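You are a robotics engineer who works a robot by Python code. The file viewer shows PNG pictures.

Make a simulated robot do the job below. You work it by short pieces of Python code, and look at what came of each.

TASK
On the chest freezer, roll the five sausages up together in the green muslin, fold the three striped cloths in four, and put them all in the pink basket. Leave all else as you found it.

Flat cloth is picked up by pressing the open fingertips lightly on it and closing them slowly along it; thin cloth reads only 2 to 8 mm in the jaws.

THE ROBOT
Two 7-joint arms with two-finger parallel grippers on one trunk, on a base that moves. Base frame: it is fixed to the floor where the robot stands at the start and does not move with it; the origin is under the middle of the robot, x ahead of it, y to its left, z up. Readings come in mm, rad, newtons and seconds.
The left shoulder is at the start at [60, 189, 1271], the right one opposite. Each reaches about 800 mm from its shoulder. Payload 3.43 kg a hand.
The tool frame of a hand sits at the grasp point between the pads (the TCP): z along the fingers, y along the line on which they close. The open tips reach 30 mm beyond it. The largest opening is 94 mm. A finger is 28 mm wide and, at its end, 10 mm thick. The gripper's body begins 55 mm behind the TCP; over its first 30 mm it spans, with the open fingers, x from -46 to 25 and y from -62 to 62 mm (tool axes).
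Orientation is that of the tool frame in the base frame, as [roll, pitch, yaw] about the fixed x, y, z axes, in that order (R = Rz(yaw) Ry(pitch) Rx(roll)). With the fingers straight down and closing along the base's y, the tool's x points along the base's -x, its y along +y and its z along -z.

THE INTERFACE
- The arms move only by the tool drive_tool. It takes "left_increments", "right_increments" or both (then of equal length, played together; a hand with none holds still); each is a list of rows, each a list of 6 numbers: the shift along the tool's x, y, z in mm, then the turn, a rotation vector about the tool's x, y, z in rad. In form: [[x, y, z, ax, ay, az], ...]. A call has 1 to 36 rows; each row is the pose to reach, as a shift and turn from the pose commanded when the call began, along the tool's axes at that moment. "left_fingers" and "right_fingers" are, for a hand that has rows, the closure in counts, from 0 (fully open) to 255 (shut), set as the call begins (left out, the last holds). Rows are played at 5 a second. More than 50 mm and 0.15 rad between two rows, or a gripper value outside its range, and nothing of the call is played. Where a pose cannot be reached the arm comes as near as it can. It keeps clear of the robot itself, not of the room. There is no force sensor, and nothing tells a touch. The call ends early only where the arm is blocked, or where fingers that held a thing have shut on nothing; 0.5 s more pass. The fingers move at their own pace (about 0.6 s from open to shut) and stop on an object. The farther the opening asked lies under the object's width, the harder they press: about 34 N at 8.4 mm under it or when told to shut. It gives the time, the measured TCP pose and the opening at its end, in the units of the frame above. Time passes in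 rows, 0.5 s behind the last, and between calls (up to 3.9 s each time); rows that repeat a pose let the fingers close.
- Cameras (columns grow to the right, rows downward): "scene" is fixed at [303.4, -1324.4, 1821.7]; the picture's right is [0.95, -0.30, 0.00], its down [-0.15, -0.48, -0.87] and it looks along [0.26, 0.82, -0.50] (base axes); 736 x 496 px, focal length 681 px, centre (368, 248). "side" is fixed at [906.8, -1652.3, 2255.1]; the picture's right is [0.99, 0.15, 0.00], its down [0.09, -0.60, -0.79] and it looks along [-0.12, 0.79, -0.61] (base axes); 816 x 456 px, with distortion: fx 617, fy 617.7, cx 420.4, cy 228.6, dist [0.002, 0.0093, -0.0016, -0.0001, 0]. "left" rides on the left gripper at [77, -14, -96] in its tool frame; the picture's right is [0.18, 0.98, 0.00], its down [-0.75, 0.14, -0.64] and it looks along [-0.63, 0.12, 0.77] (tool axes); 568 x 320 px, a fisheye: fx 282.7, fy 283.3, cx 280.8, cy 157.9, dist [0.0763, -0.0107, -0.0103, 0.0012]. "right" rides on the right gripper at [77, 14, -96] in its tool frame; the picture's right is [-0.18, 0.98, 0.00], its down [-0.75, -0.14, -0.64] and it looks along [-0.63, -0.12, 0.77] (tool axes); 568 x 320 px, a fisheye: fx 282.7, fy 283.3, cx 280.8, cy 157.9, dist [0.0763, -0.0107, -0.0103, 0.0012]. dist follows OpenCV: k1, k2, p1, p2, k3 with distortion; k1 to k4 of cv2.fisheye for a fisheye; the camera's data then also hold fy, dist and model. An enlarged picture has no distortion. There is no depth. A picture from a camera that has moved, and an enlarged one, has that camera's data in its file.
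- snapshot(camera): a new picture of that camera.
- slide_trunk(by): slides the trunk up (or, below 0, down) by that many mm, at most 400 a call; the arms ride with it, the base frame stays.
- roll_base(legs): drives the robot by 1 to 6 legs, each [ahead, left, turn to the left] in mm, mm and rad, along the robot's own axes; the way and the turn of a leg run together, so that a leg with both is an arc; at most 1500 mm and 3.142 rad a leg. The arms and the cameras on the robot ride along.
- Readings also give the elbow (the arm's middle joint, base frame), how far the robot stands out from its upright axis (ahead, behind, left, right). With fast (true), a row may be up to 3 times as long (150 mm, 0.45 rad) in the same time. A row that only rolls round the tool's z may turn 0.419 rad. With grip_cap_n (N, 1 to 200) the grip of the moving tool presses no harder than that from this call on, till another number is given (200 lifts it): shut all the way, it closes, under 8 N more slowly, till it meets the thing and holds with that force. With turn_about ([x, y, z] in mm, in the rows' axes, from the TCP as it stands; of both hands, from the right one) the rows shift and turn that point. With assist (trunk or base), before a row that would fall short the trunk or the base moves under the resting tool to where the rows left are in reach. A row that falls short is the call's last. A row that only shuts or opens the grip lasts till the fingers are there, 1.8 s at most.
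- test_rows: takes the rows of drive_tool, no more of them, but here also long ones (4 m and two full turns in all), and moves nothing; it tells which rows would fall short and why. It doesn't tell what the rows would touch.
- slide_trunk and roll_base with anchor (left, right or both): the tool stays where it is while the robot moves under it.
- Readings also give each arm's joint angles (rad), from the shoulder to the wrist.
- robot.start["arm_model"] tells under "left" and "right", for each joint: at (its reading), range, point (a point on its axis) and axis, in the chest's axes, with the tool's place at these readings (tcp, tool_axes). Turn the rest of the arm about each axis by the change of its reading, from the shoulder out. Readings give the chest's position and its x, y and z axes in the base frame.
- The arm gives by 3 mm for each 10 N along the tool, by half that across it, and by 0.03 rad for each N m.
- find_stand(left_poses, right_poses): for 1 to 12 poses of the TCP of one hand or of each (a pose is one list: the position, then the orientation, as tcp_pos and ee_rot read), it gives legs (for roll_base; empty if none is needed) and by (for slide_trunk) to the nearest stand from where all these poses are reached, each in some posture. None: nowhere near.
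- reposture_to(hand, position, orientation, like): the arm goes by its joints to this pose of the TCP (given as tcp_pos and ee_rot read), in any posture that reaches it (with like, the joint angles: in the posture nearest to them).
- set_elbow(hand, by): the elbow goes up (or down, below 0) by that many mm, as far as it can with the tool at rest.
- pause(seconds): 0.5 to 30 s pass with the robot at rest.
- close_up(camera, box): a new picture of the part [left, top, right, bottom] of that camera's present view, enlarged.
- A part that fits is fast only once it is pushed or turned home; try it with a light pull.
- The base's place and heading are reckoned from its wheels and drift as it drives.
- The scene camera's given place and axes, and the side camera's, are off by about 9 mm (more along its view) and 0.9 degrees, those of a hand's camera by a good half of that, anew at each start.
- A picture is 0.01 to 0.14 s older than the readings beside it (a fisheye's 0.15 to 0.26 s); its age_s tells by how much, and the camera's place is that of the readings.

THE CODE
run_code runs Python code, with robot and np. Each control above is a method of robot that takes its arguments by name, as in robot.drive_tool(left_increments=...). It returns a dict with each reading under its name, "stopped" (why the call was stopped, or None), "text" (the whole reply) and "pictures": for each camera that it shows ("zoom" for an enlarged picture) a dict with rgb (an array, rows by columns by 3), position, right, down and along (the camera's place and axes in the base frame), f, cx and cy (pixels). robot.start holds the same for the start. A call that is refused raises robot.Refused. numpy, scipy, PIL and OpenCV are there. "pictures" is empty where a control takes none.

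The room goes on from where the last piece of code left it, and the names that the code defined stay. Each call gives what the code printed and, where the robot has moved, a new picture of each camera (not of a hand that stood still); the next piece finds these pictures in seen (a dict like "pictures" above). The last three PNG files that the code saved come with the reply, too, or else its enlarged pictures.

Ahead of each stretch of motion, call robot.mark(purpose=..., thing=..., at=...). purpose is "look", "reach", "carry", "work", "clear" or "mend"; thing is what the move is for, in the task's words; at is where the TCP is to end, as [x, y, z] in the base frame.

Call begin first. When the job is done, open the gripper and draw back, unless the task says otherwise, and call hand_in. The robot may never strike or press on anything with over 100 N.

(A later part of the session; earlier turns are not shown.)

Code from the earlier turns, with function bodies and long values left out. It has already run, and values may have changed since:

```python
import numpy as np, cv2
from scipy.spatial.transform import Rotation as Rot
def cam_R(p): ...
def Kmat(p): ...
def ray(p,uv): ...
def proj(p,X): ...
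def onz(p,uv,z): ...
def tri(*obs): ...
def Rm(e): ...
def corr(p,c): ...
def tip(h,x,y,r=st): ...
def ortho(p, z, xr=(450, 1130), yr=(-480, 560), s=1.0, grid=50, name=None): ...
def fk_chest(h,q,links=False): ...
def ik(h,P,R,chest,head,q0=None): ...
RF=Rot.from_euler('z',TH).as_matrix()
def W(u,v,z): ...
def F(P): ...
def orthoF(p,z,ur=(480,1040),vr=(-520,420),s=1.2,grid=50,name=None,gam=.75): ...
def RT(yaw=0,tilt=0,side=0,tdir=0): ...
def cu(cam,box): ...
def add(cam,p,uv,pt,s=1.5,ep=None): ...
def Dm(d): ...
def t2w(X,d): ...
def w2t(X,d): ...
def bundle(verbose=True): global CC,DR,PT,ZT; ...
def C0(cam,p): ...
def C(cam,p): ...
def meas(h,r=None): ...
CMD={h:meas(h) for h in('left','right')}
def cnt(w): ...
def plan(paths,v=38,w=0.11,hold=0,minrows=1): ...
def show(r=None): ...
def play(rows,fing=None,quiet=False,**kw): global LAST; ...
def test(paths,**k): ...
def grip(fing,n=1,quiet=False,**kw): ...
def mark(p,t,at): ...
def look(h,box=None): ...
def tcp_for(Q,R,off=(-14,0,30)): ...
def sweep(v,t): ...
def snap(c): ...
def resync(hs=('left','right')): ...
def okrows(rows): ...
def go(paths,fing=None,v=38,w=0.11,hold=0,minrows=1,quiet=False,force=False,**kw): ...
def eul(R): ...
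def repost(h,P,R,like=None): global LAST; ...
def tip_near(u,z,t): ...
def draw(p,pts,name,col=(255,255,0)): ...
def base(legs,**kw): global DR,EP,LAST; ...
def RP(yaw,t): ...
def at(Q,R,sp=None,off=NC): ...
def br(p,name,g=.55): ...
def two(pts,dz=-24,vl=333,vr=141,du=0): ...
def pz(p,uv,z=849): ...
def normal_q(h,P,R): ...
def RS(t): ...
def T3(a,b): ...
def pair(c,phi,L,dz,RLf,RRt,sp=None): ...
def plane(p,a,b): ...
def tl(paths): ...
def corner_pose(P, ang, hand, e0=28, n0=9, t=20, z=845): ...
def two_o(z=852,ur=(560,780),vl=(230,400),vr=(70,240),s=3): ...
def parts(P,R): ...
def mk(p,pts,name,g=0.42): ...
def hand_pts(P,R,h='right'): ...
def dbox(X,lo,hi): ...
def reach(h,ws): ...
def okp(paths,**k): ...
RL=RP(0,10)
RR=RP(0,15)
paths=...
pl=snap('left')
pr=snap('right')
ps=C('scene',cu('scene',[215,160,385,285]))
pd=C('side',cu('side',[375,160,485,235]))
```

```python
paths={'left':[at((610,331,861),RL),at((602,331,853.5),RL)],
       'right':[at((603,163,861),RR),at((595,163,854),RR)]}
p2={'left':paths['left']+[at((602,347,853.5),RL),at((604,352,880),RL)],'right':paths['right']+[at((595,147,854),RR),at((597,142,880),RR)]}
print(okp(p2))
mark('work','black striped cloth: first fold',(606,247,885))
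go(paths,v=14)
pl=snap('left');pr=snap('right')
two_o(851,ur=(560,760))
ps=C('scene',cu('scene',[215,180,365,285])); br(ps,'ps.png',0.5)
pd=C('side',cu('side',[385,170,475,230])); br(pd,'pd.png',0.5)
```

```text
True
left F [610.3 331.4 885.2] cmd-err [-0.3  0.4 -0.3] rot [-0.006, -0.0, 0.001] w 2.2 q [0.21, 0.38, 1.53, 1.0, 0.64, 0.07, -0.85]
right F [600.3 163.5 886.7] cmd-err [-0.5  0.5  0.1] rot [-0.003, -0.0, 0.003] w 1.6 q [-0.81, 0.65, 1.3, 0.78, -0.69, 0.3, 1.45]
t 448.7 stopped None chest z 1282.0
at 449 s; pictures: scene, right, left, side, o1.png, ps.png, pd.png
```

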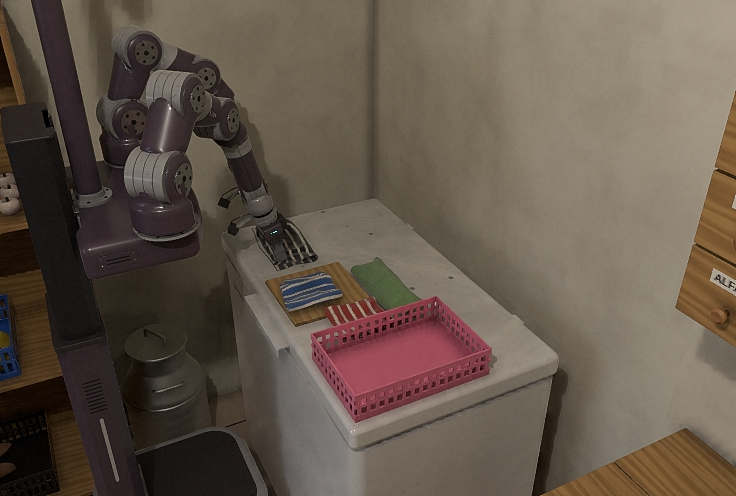

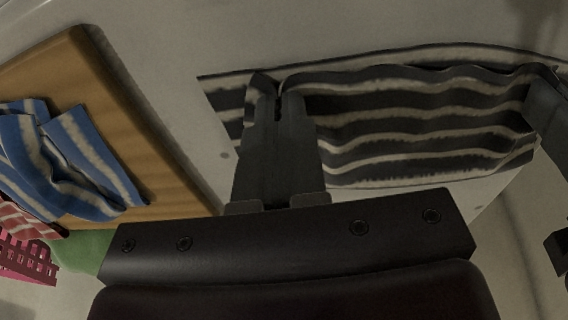

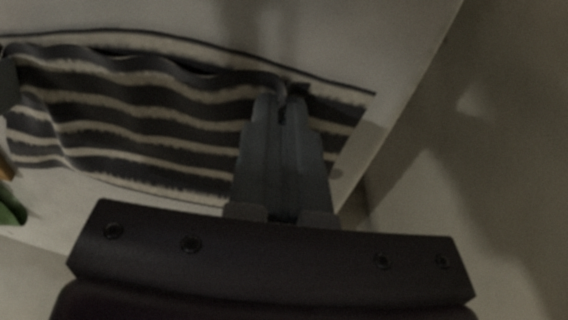

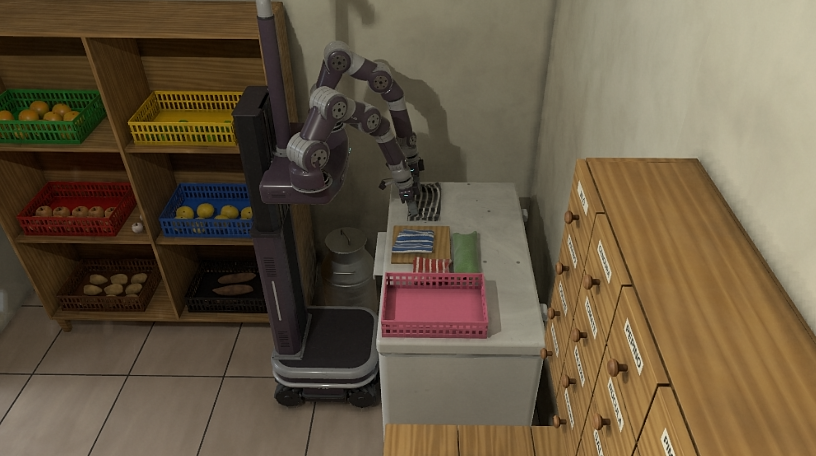

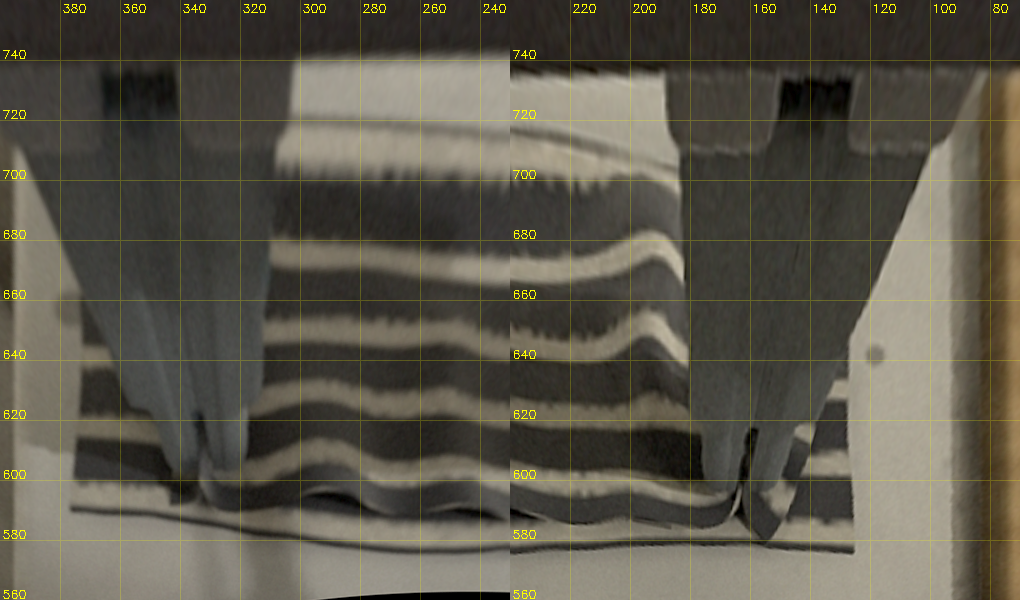

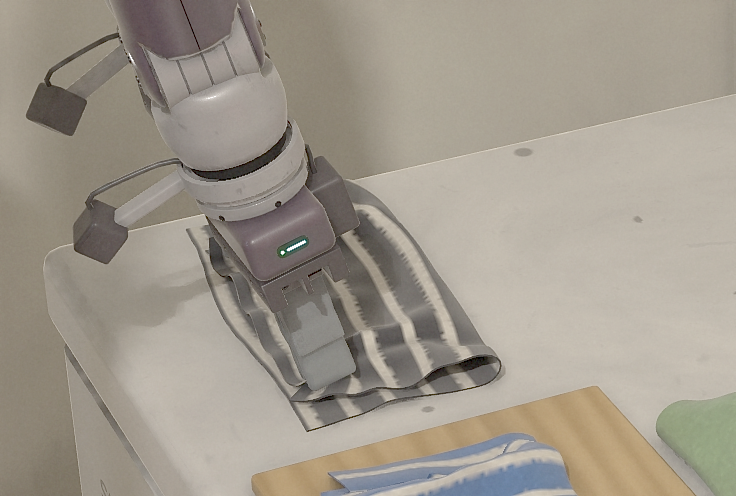

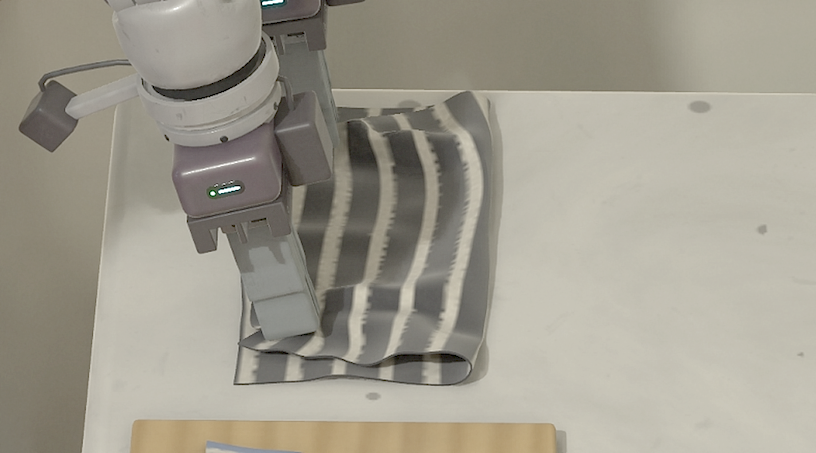

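```python
mark('clear','black striped cloth',(612,247,930))
go({'left':[at((599,335,854),RL)],'right':[at((592,159,854.5),RR)]},v=8)
go({'left':[at((599,351,853.5),RL,6),at((602,354,872),RL,12),at((612,354,905),RL,25)],
    'right':[at((592,143,854),RR,6),at((595,141,872),RR,12),at((606,141,905),RR,25)]},fing={'left':30,'right':30})
pl=snap('left');pr=snap('right')
two_o(851,ur=(560,760))
ps=C('scene',cu('scene',[215,180,365,285])); br(ps,'ps.png',0.5)
pd=C('side',cu('side',[385,170,475,230])); br(pd,'pd.png',0.5)
```

```text
left F [607.4 334.9 886.4] cmd-err [-0.2 -0.1  0.4] rot [-0.006, -0.0, 0.001] w 2.2 q [0.22, 0.36, 1.56, 1.0, 0.64, 0.07, -0.86]
right F [597.6 158.9 887.3] cmd-err [-0.2 -0.1  0.2] rot [-0.003, 0.002, 0.003] w 1.6 q [-0.81, 0.62, 1.32, 0.78, -0.7, 0.3, 1.46]
t 449.7 stopped None chest z 1282.0
left F [620.6 354.8 937.2] cmd-err [-0.   0.8  0.2] rot [-0.007, -0.0, 0.0] w 30.4 q [0.28, 0.3, 1.32, 1.27, 0.52, 0.11, -0.78]
right F [611.5 140.8 937.7] cmd-err [-0.2 -0.2  0.1] rot [0.005, -0.002, 0.003] w 29.8 q [-0.74, 0.43, 1.3, 0.97, -0.64, 0.29, 1.34]
t 451.6 stopped None chest z 1282.0
at 452 s; pictures: scene, right, left, side, o1.png, ps.png, pd.png
```

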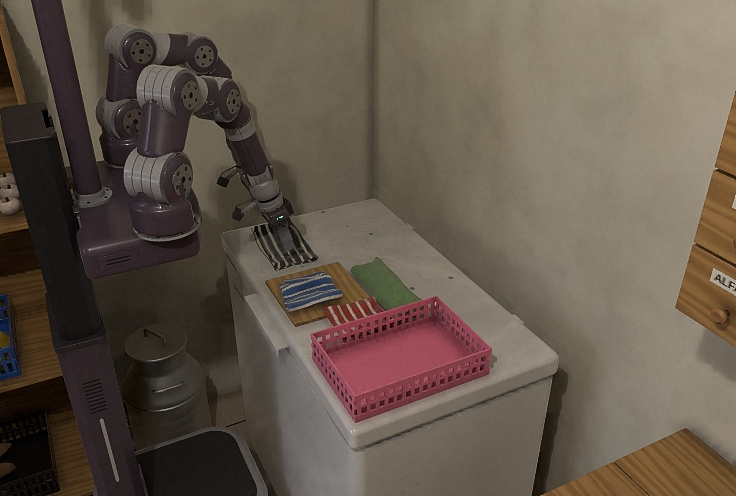

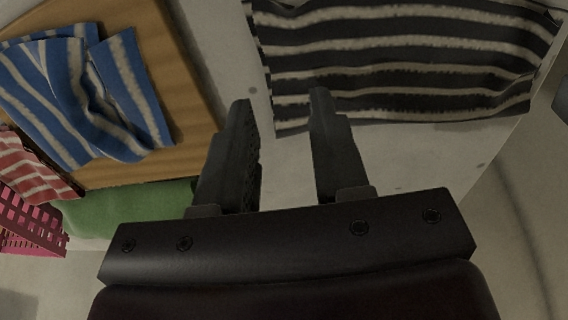

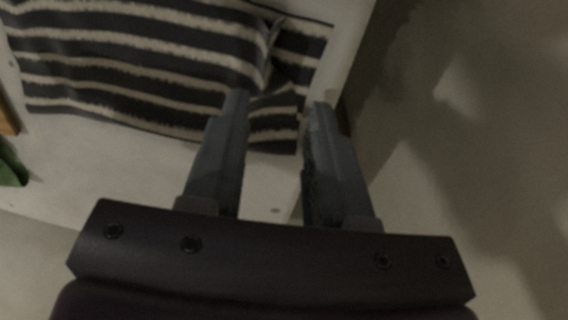

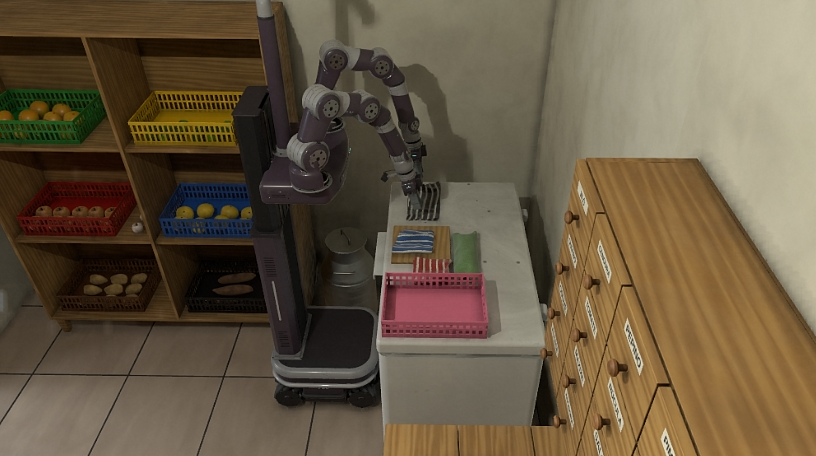

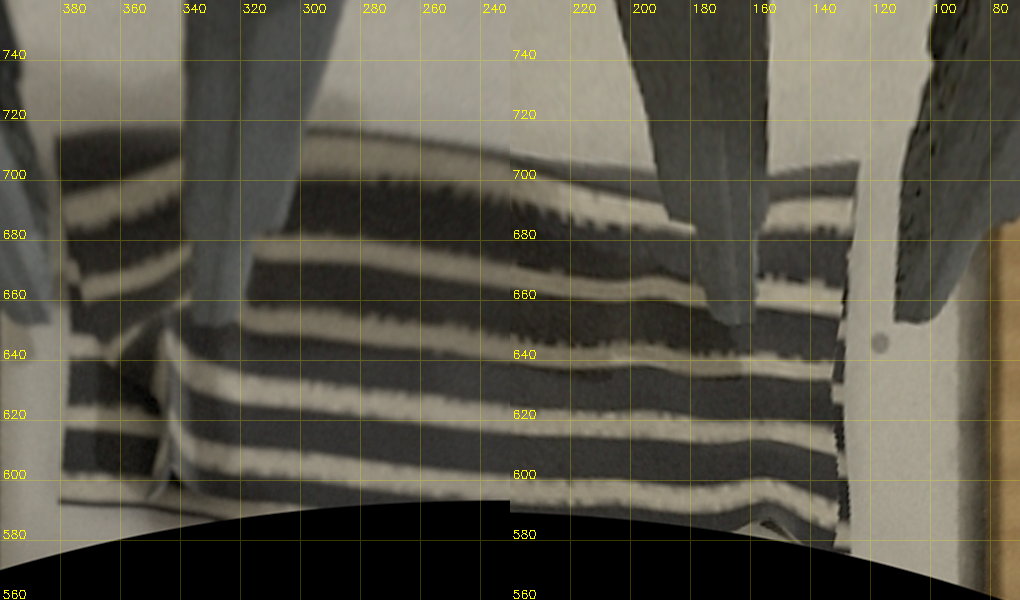

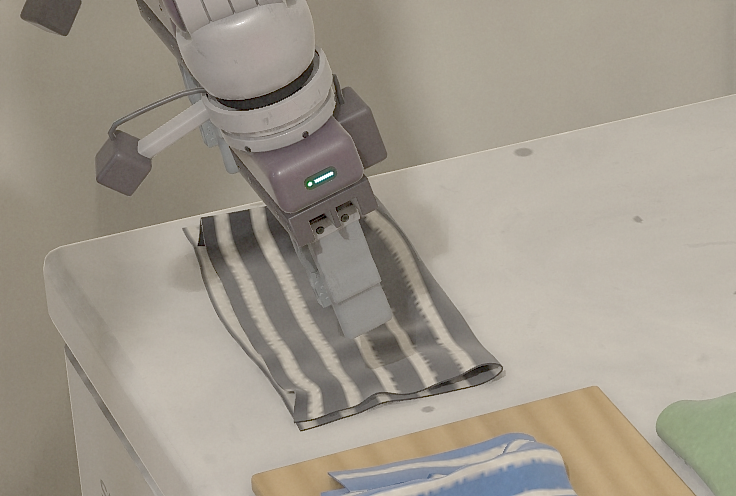

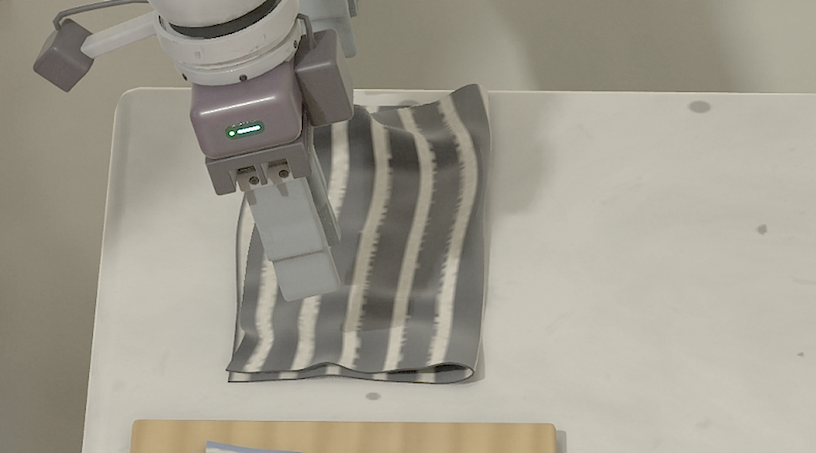

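```python
a=C('left',cu('left',[205,0,365,120])); br(a,'a.png',0.42)
b=C('right',cu('right',[470,0,568,130])); br(b,'b.png',0.42)
c=C('scene',cu('scene',[240,212,300,252])); br(c,'c.png',0.5)
```

```text
at 452 s; pictures: a.png, b.png, c.png
```

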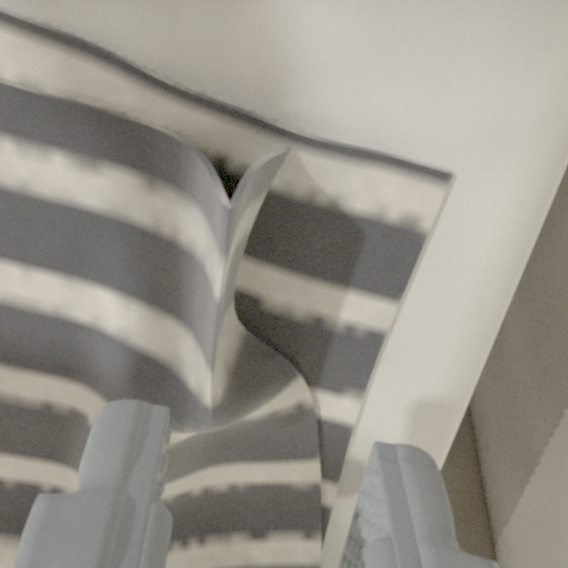

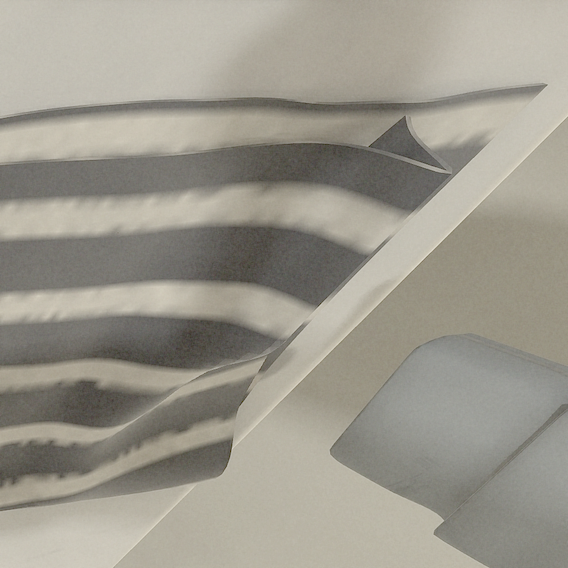

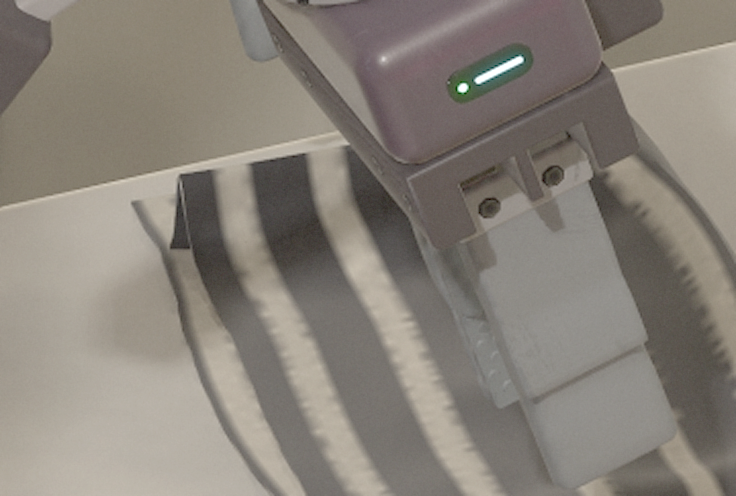

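```python
RR=RP(0,14)
paths={'left':[((615,420,975),RL),((600,455,1010),RL),((595,465,1020),RL)],
       'right':[at((622,205,900),RR),at((632,253,868),RR),at((632,253,858),RR,10)]}
print(okp(paths), reach('right',[at((632,253,846.8),RR),((640,253,1040),RR),((640,150,900),RR)]))
mark('reach','black striped cloth: middle of the strip',(637,253,880))
go(paths,fing={'right':44})
pr=snap('right');pl=snap('left')
orthoF(pr,852,ur=(560,760),vr=(110,400),s=3,grid=20,name='o1.png',gam=0.5)
br(pl,'pl.png',0.5)
```

```text
True True
left F [ 595.2  464.9 1019.3] cmd-err [ 0.2 -0.1 -0.7] rot [-0.008, -0.0, -0.0] w 30.4 q [0.62, 0.11, 1.18, 1.38, 0.33, 0.34, -0.93]
right F [637.8 253.  890.9] cmd-err [-0.5  0.   0.4] rot [-0.002, -0.004, 0.003] w 43.8 q [-0.88, 1.01, 0.85, 0.65, -0.4, 0.51, 1.21]
t 453.9 stopped None chest z 1282.1
at 454 s; pictures: scene, right, left, side, o1.png, pl.png
```

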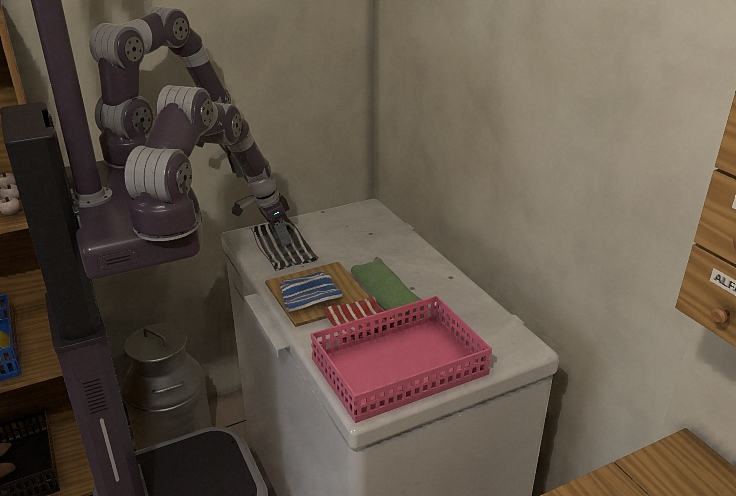

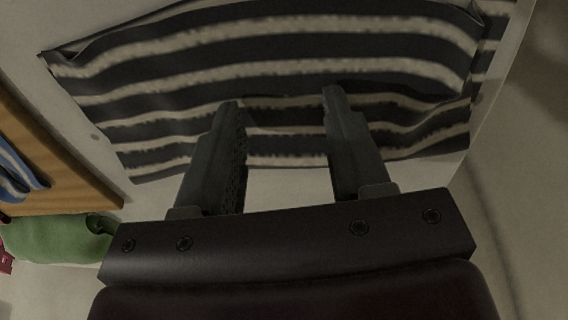

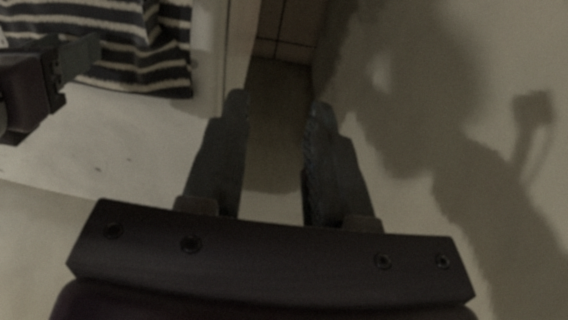

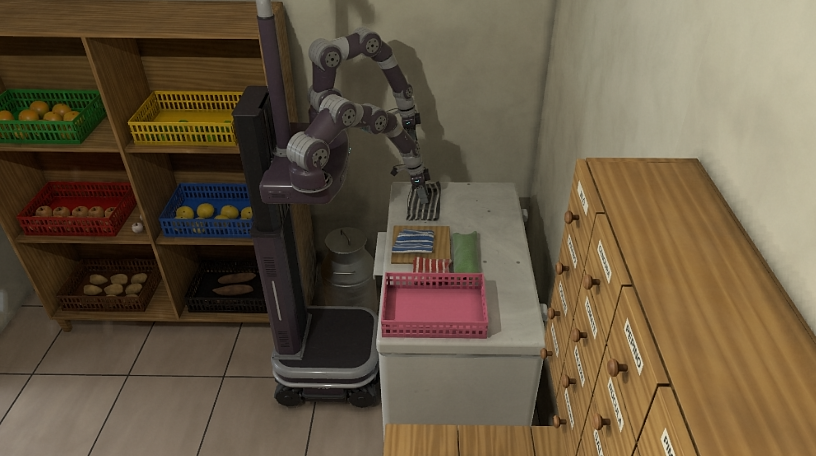

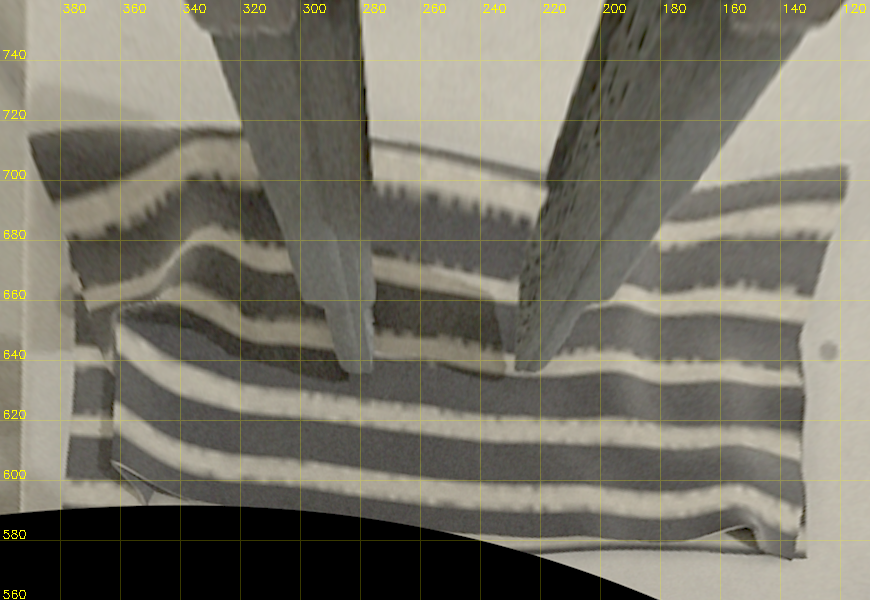

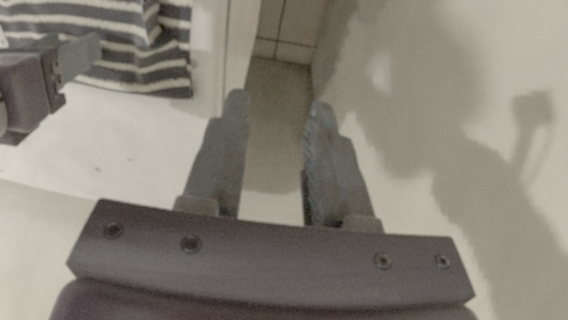

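```python
RR=RP(-3,14)
mark('reach','black striped cloth: middle of the strip',(637,254,879))
go({'right':[at((631,254,846.8),RR,7)]})
mark('work','black striped cloth: second fold',(637,254,935))
go({'right':[at((631,254,846.8),RR)]},fing={'right':0},grip_cap_n=22,hold=4)
a=C('right',cu('right',[170,10,400,190])); br(a,'a.png',0.42)
```

```text
left F [ 594.   464.2 1020.1] cmd-err [-1.  -0.8  0.1] rot [-0.008, -0.0, -0.0] w 30.4 q [0.62, 0.11, 1.18, 1.39, 0.33, 0.34, -0.93]
right F [637.6 254.4 882.1] cmd-err [0.3 0.7 2.8] rot [-0.001, -0.004, -0.002] w 43.8 q [-0.88, 1.06, 0.82, 0.61, -0.4, 0.53, 1.27]
t 455.0 stopped None chest z 1282.3
left F [ 594.   464.5 1020. ] cmd-err [-1.  -0.5 -0. ] rot [-0.008, -0.0, -0.0] w 30.4 q [0.62, 0.11, 1.18, 1.39, 0.33, 0.34, -0.93]
right F [637.5 254.9 882.6] cmd-err [0.2 1.2 3.3] rot [0.005, -0.004, -0.001] w 3.2 q [-0.88, 1.06, 0.83, 0.61, -0.4, 0.52, 1.27]
t 457.7 stopped None chest z 1282.2
at 458 s; pictures: scene, right, side, a.png
```

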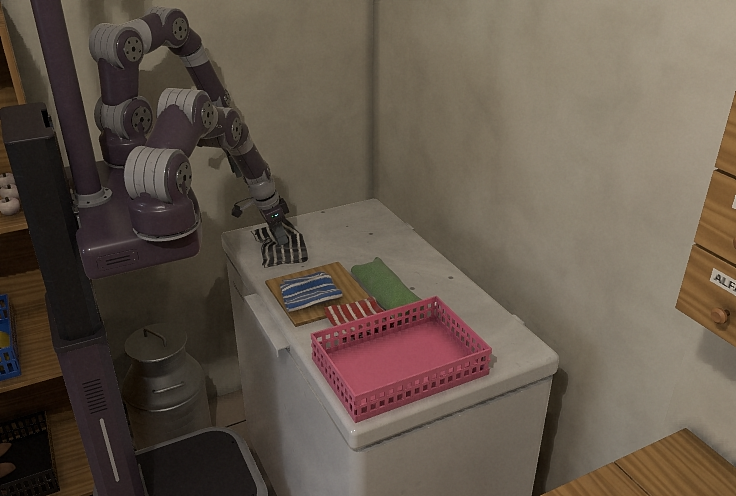

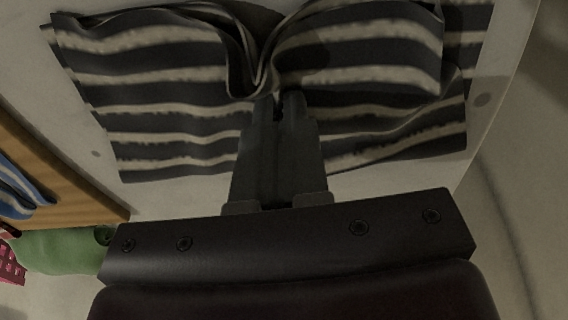

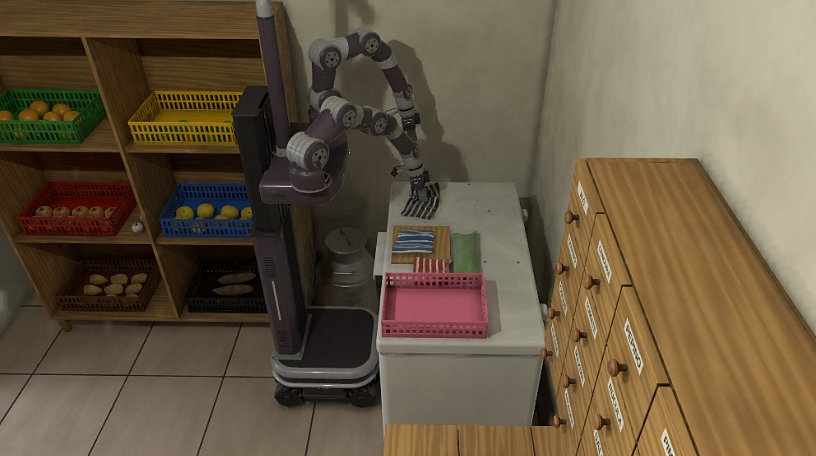

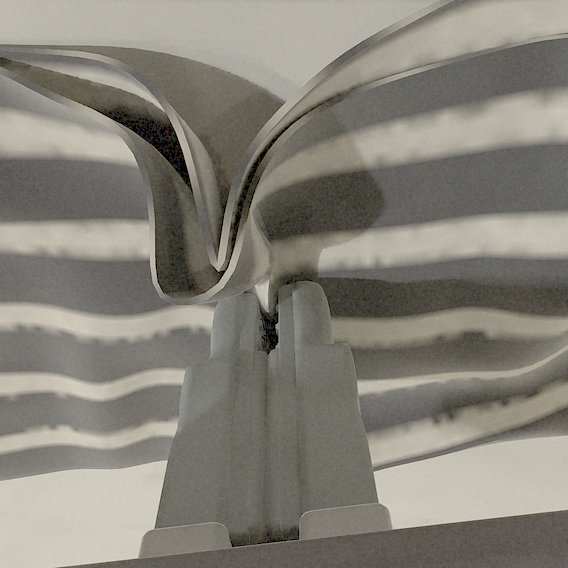

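```python
P0=F(CMD['right'][0])
mark('work','black striped cloth: second fold',(637,254,940))
go({'right':[((P0[0],P0[1],940),RR,16)]},fing={'right':0},grip_cap_n=30)
a=C('right',cu('right',[100,0,480,200])); br(a,'a.png',0.42)
ps=C('scene',cu('scene',[215,180,365,285])); br(ps,'ps.png',0.5)
pd=C('side',cu('side',[385,170,475,230])); br(pd,'pd.png',0.5)
```

```text
left F [ 594.4  464.7 1019.9] cmd-err [-0.6 -0.3 -0.1] rot [-0.008, -0.0, -0.0] w 30.4 q [0.62, 0.11, 1.18, 1.39, 0.33, 0.34, -0.93]
right F [636.6 253.7 940.4] cmd-err [-0.7  0.   0.4] rot [-0.0, 0.0, -0.0] w 2.9 q [-0.88, 0.85, 0.88, 0.74, -0.37, 0.56, 1.24]
t 459.1 stopped None chest z 1282.1
at 459 s; pictures: scene, right, side, a.png, ps.png, pd.png
```

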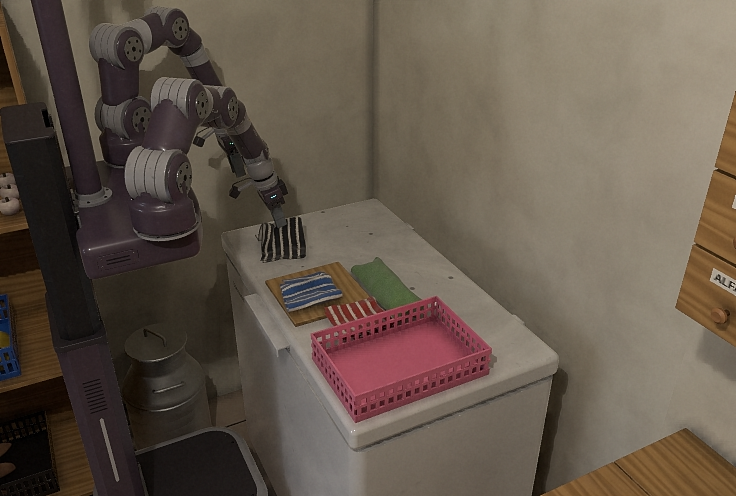

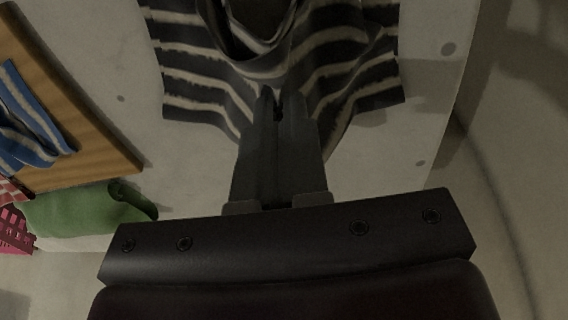

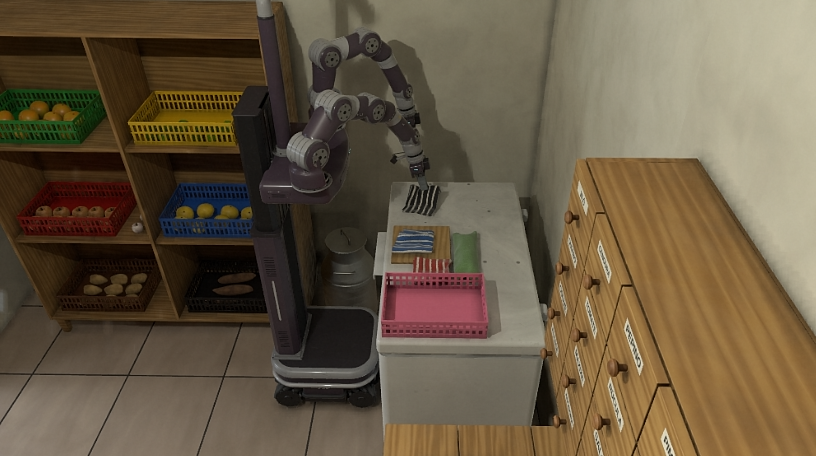

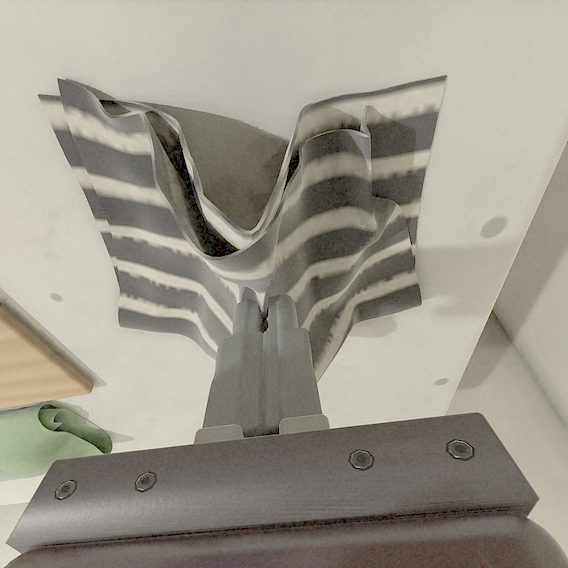

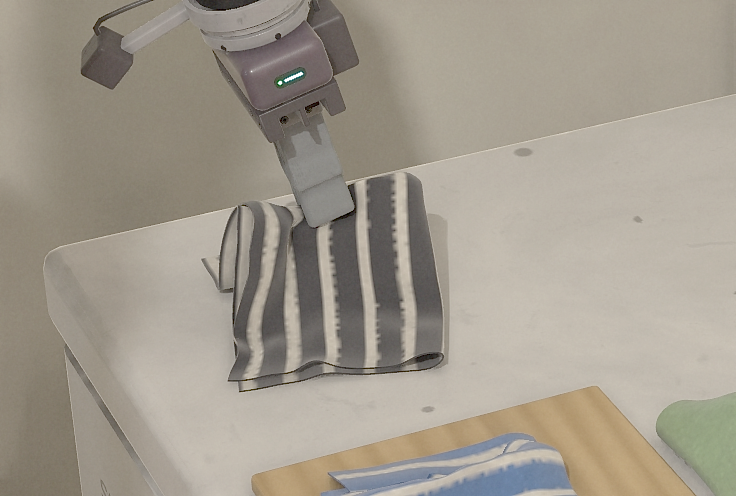

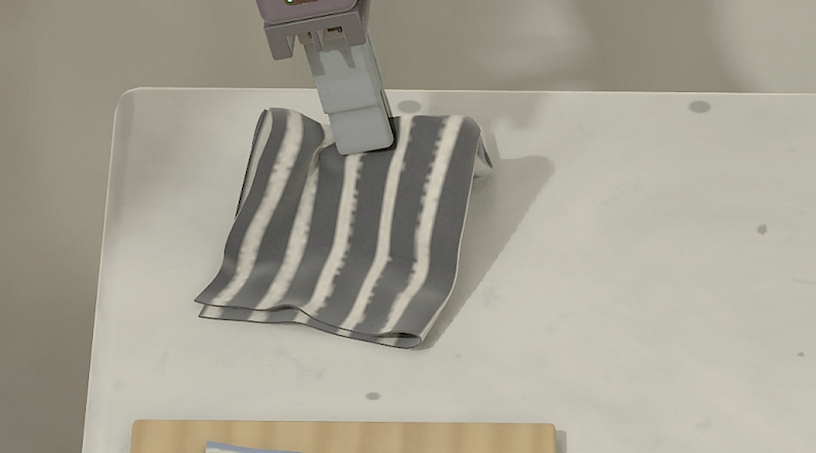

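```python
print(okp({'right':[((642,262,1022),RR,22)]}))
mark('work','black striped cloth: second fold',(642,262,1022))
go({'right':[((642,262,1022),RR,20)]})
a=C('right',cu('right',[100,0,480,200])); br(a,'a.png',0.42)
ps=C('scene',cu('scene',[215,170,365,275])); br(ps,'ps.png',0.5)
pl=C('left',cu('left',[0,0,200,170])); br(pl,'pl.png',0.45)
```

```text
True
left F [ 594.5  464.7 1019.8] cmd-err [-0.5 -0.3 -0.2] rot [-0.008, -0.0, -0.0] w 30.4 q [0.62, 0.11, 1.18, 1.39, 0.33, 0.34, -0.93]
right F [ 641.7  262.4 1022.5] cmd-err [-0.3  0.4  0.5] rot [-0.0, 0.0, 0.002] w 2.9 q [-0.89, 0.66, 0.84, 0.83, -0.31, 0.68, 1.17]
t 460.7 stopped None chest z 1282.1
at 461 s; pictures: scene, right, side, a.png, ps.png, pl.png
```

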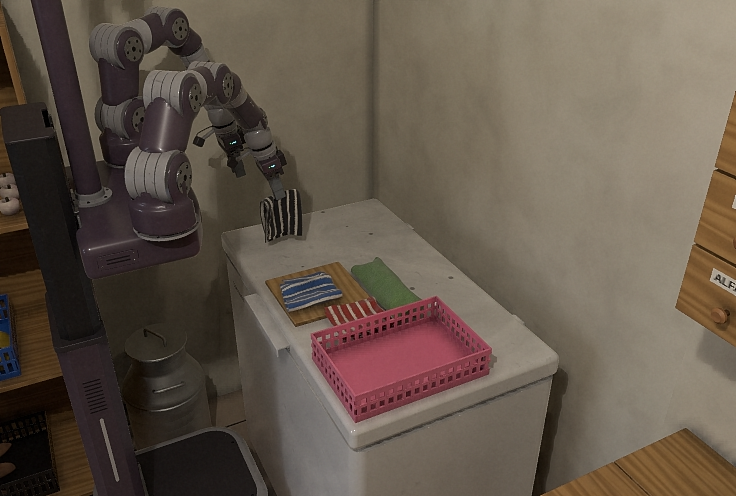

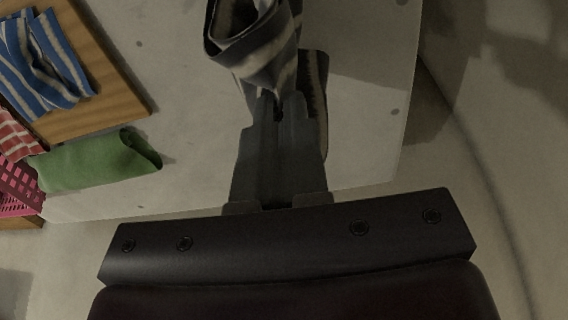

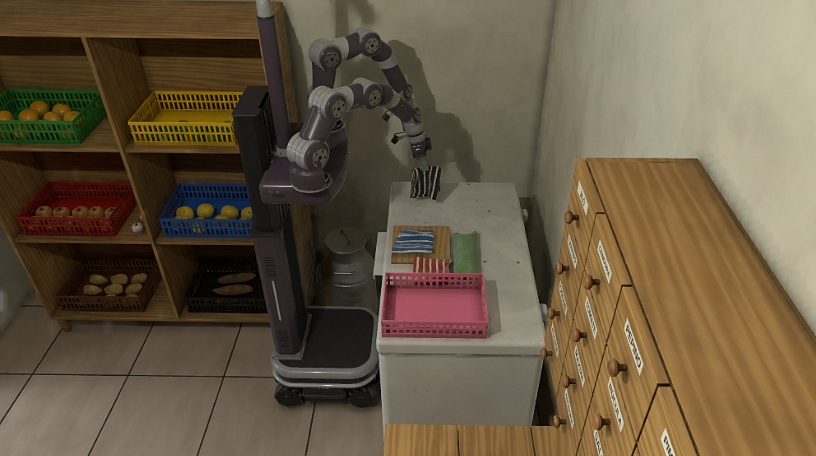

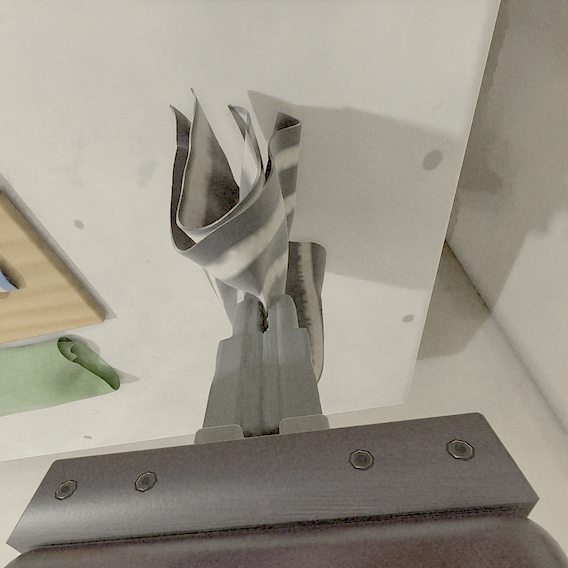

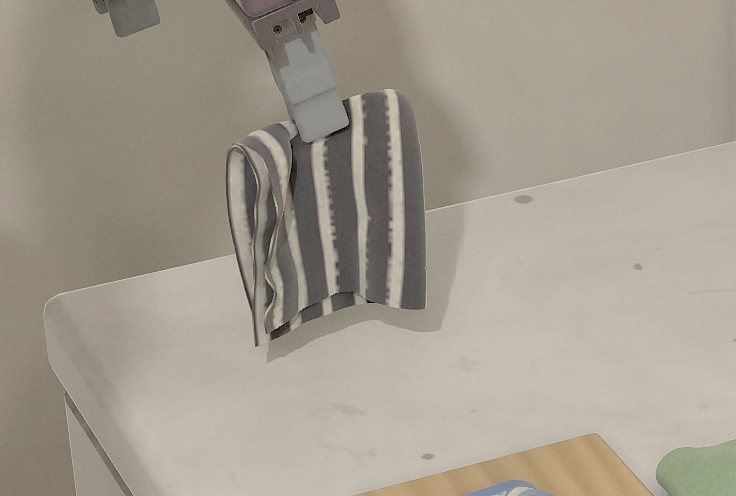

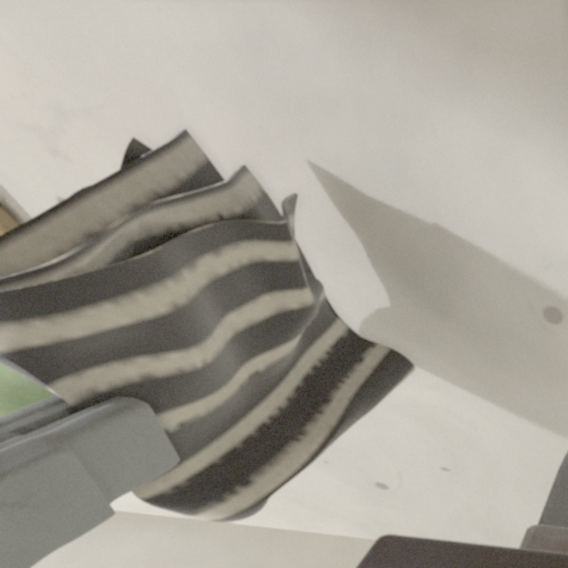

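```python
pd=C('side',cu('side',[395,155,455,205])); br(pd,'pd.png',0.5)
ps=C('scene',cu('scene',[245,182,325,250])); br(ps,'ps.png',0.5)
pr=C('right',cu('right',[180,0,340,110])); br(pr,'a.png',0.42)
```

```text
at 462 s; pictures: pd.png, ps.png, a.png
```

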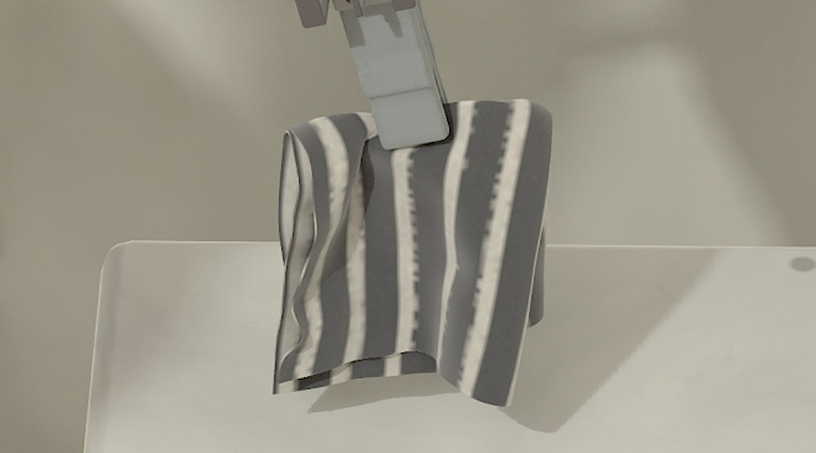

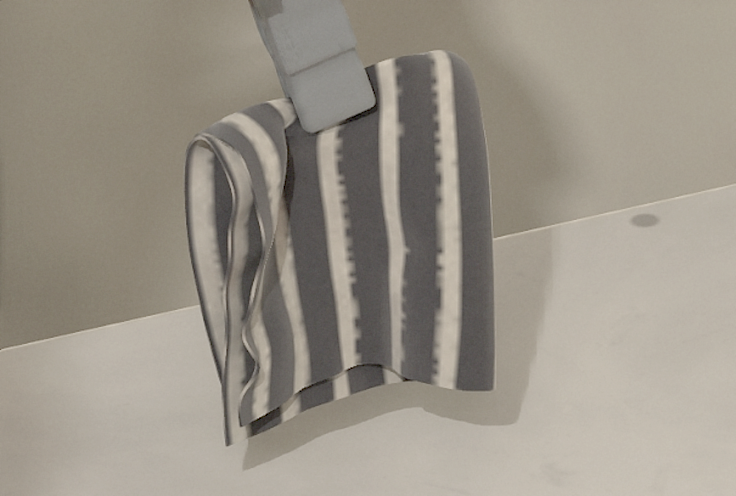

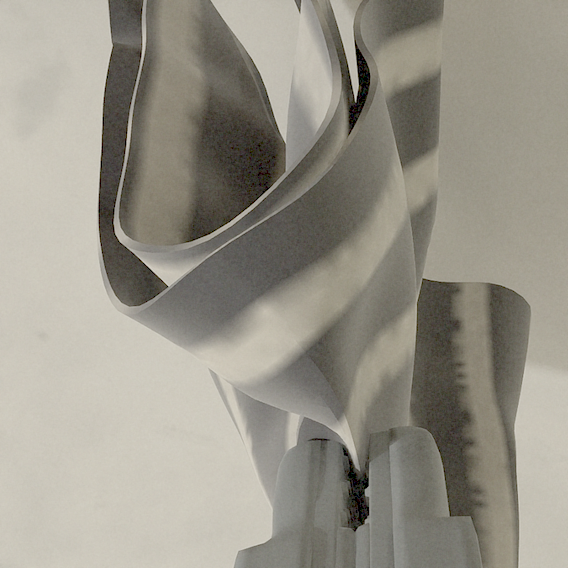

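```python
def lean(R,deg,tdir):
    ax=np.array([np.sin(np.radians(tdir)),-np.cos(np.radians(tdir)),0])
    return RF@Rot.from_rotvec(ax*np.radians(deg)).as_matrix()@RF.T@R
def tipP(Q,R,sp=None): # target by the middle of the fingertips
    P=F(W(*Q)-R[:,2]*30)
    return (tuple(P),R) if sp is None else (tuple(P),R,sp)
T0=F(CMD['right'][0]+CMD['right'][1][:,2]*30); print(T0)
u0=T0[0]; v0=T0[1]
ws=[tipP((u0,v0-14,971),lean(RR,3,90),18),tipP((u0-1,v0-34,959),lean(RR,8,90),18),tipP((u0-2,v0-60,942),lean(RR,14,90),20),tipP((u0-4,v0-94,908),lean(RR,22,90),22),tipP((u0-6,v0-118,866),lean(RR,30,90),20)]
print(okp({'right':ws}), ws[-1][0])
mark('work','black striped cloth: second fold',ws[-1][0])
go({'right':ws})
pr=C('right',cu('right',[150,0,568,230])); br(pr,'a.png',0.42)
pl=C('left',cu('left',[0,0,200,170])); br(pl,'pl.png',0.45)
ps=C('scene',cu('scene',[215,180,365,285])); br(ps,'ps.png',0.5)
```

```text
[649.2 261.6 992.9]
True (np.float64(635.9999999999999), np.float64(129.3946756758982), np.float64(891.3989406502892))
left F [ 594.3  464.5 1020. ] cmd-err [-0.7 -0.5 -0. ] rot [-0.008, -0.0, -0.0] w 30.4 q [0.63, 0.11, 1.16, 1.41, 0.33, 0.34, -0.93]
right F [635.4 128.8 892.2] cmd-err [-0.6 -0.6  0.8] rot [0.002, -0.002, -0.001] w 2.9 q [-0.44, 0.49, 1.68, 0.55, 1.71, 0.34, -1.09]
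t 464.3 stopped None chest z 1278.0
at 464 s; pictures: scene, right, side, a.png, pl.png, ps.png
```

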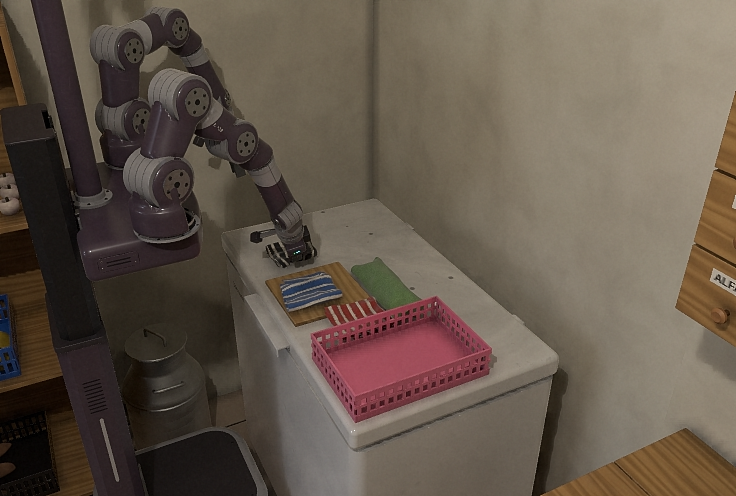

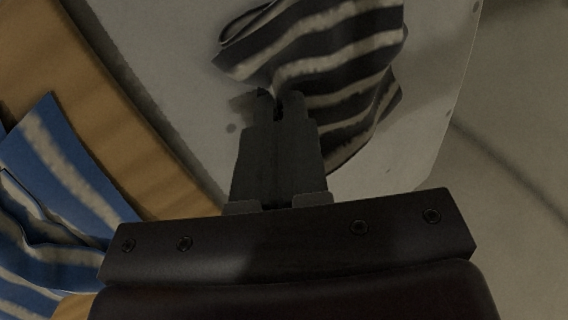

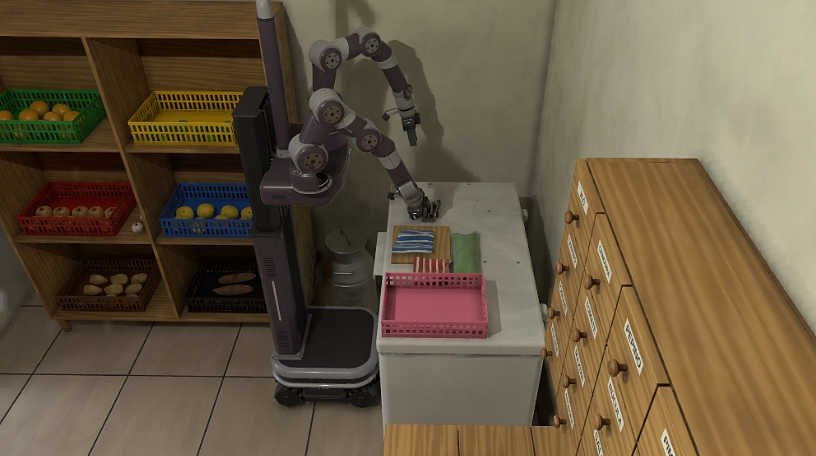

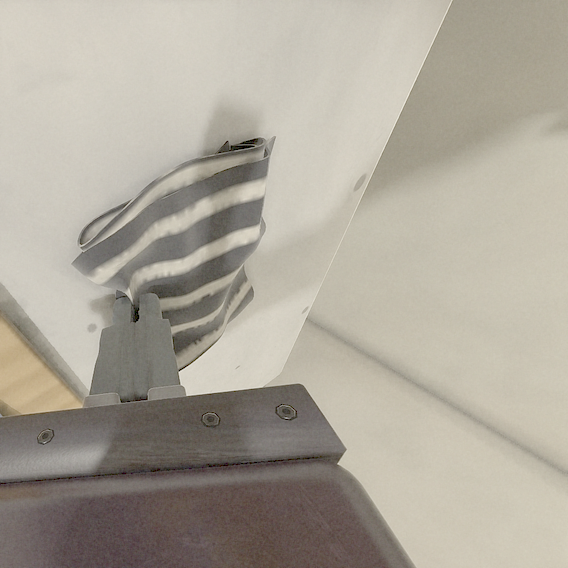

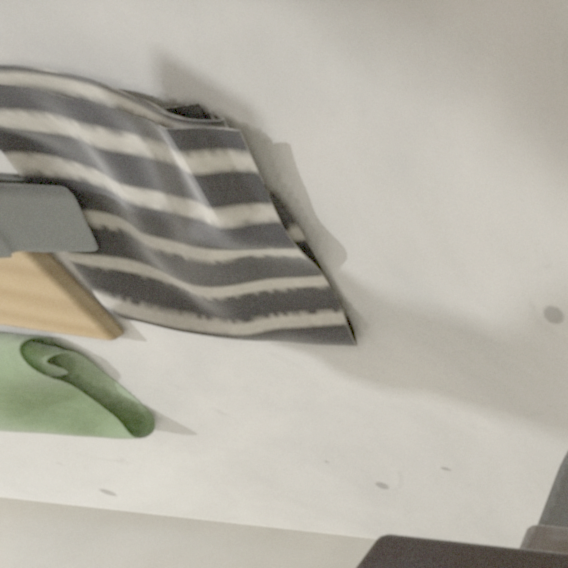

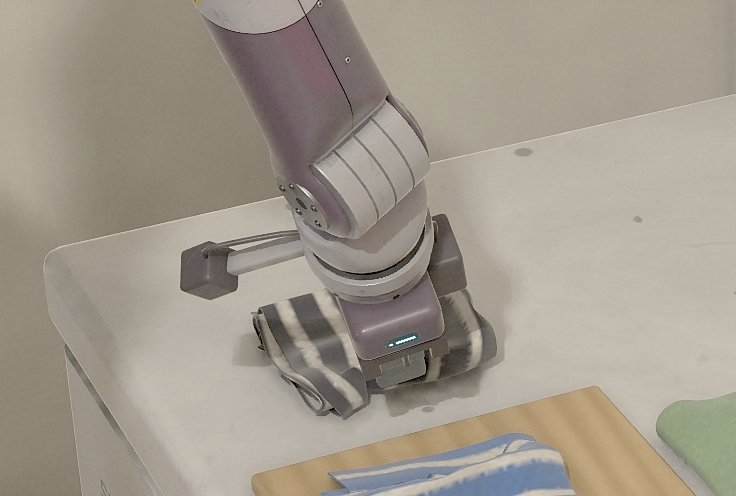

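```python
pr=C('right',cu('right',[230,0,420,110])); br(pr,'a.png',0.42)
ps=C('scene',cu('scene',[255,232,305,272])); br(ps,'ps.png',0.5)
pd=C('side',cu('side',[397,190,447,225])); br(pd,'pd.png',0.5)
```

```text
at 464 s; pictures: a.png, ps.png, pd.png
```

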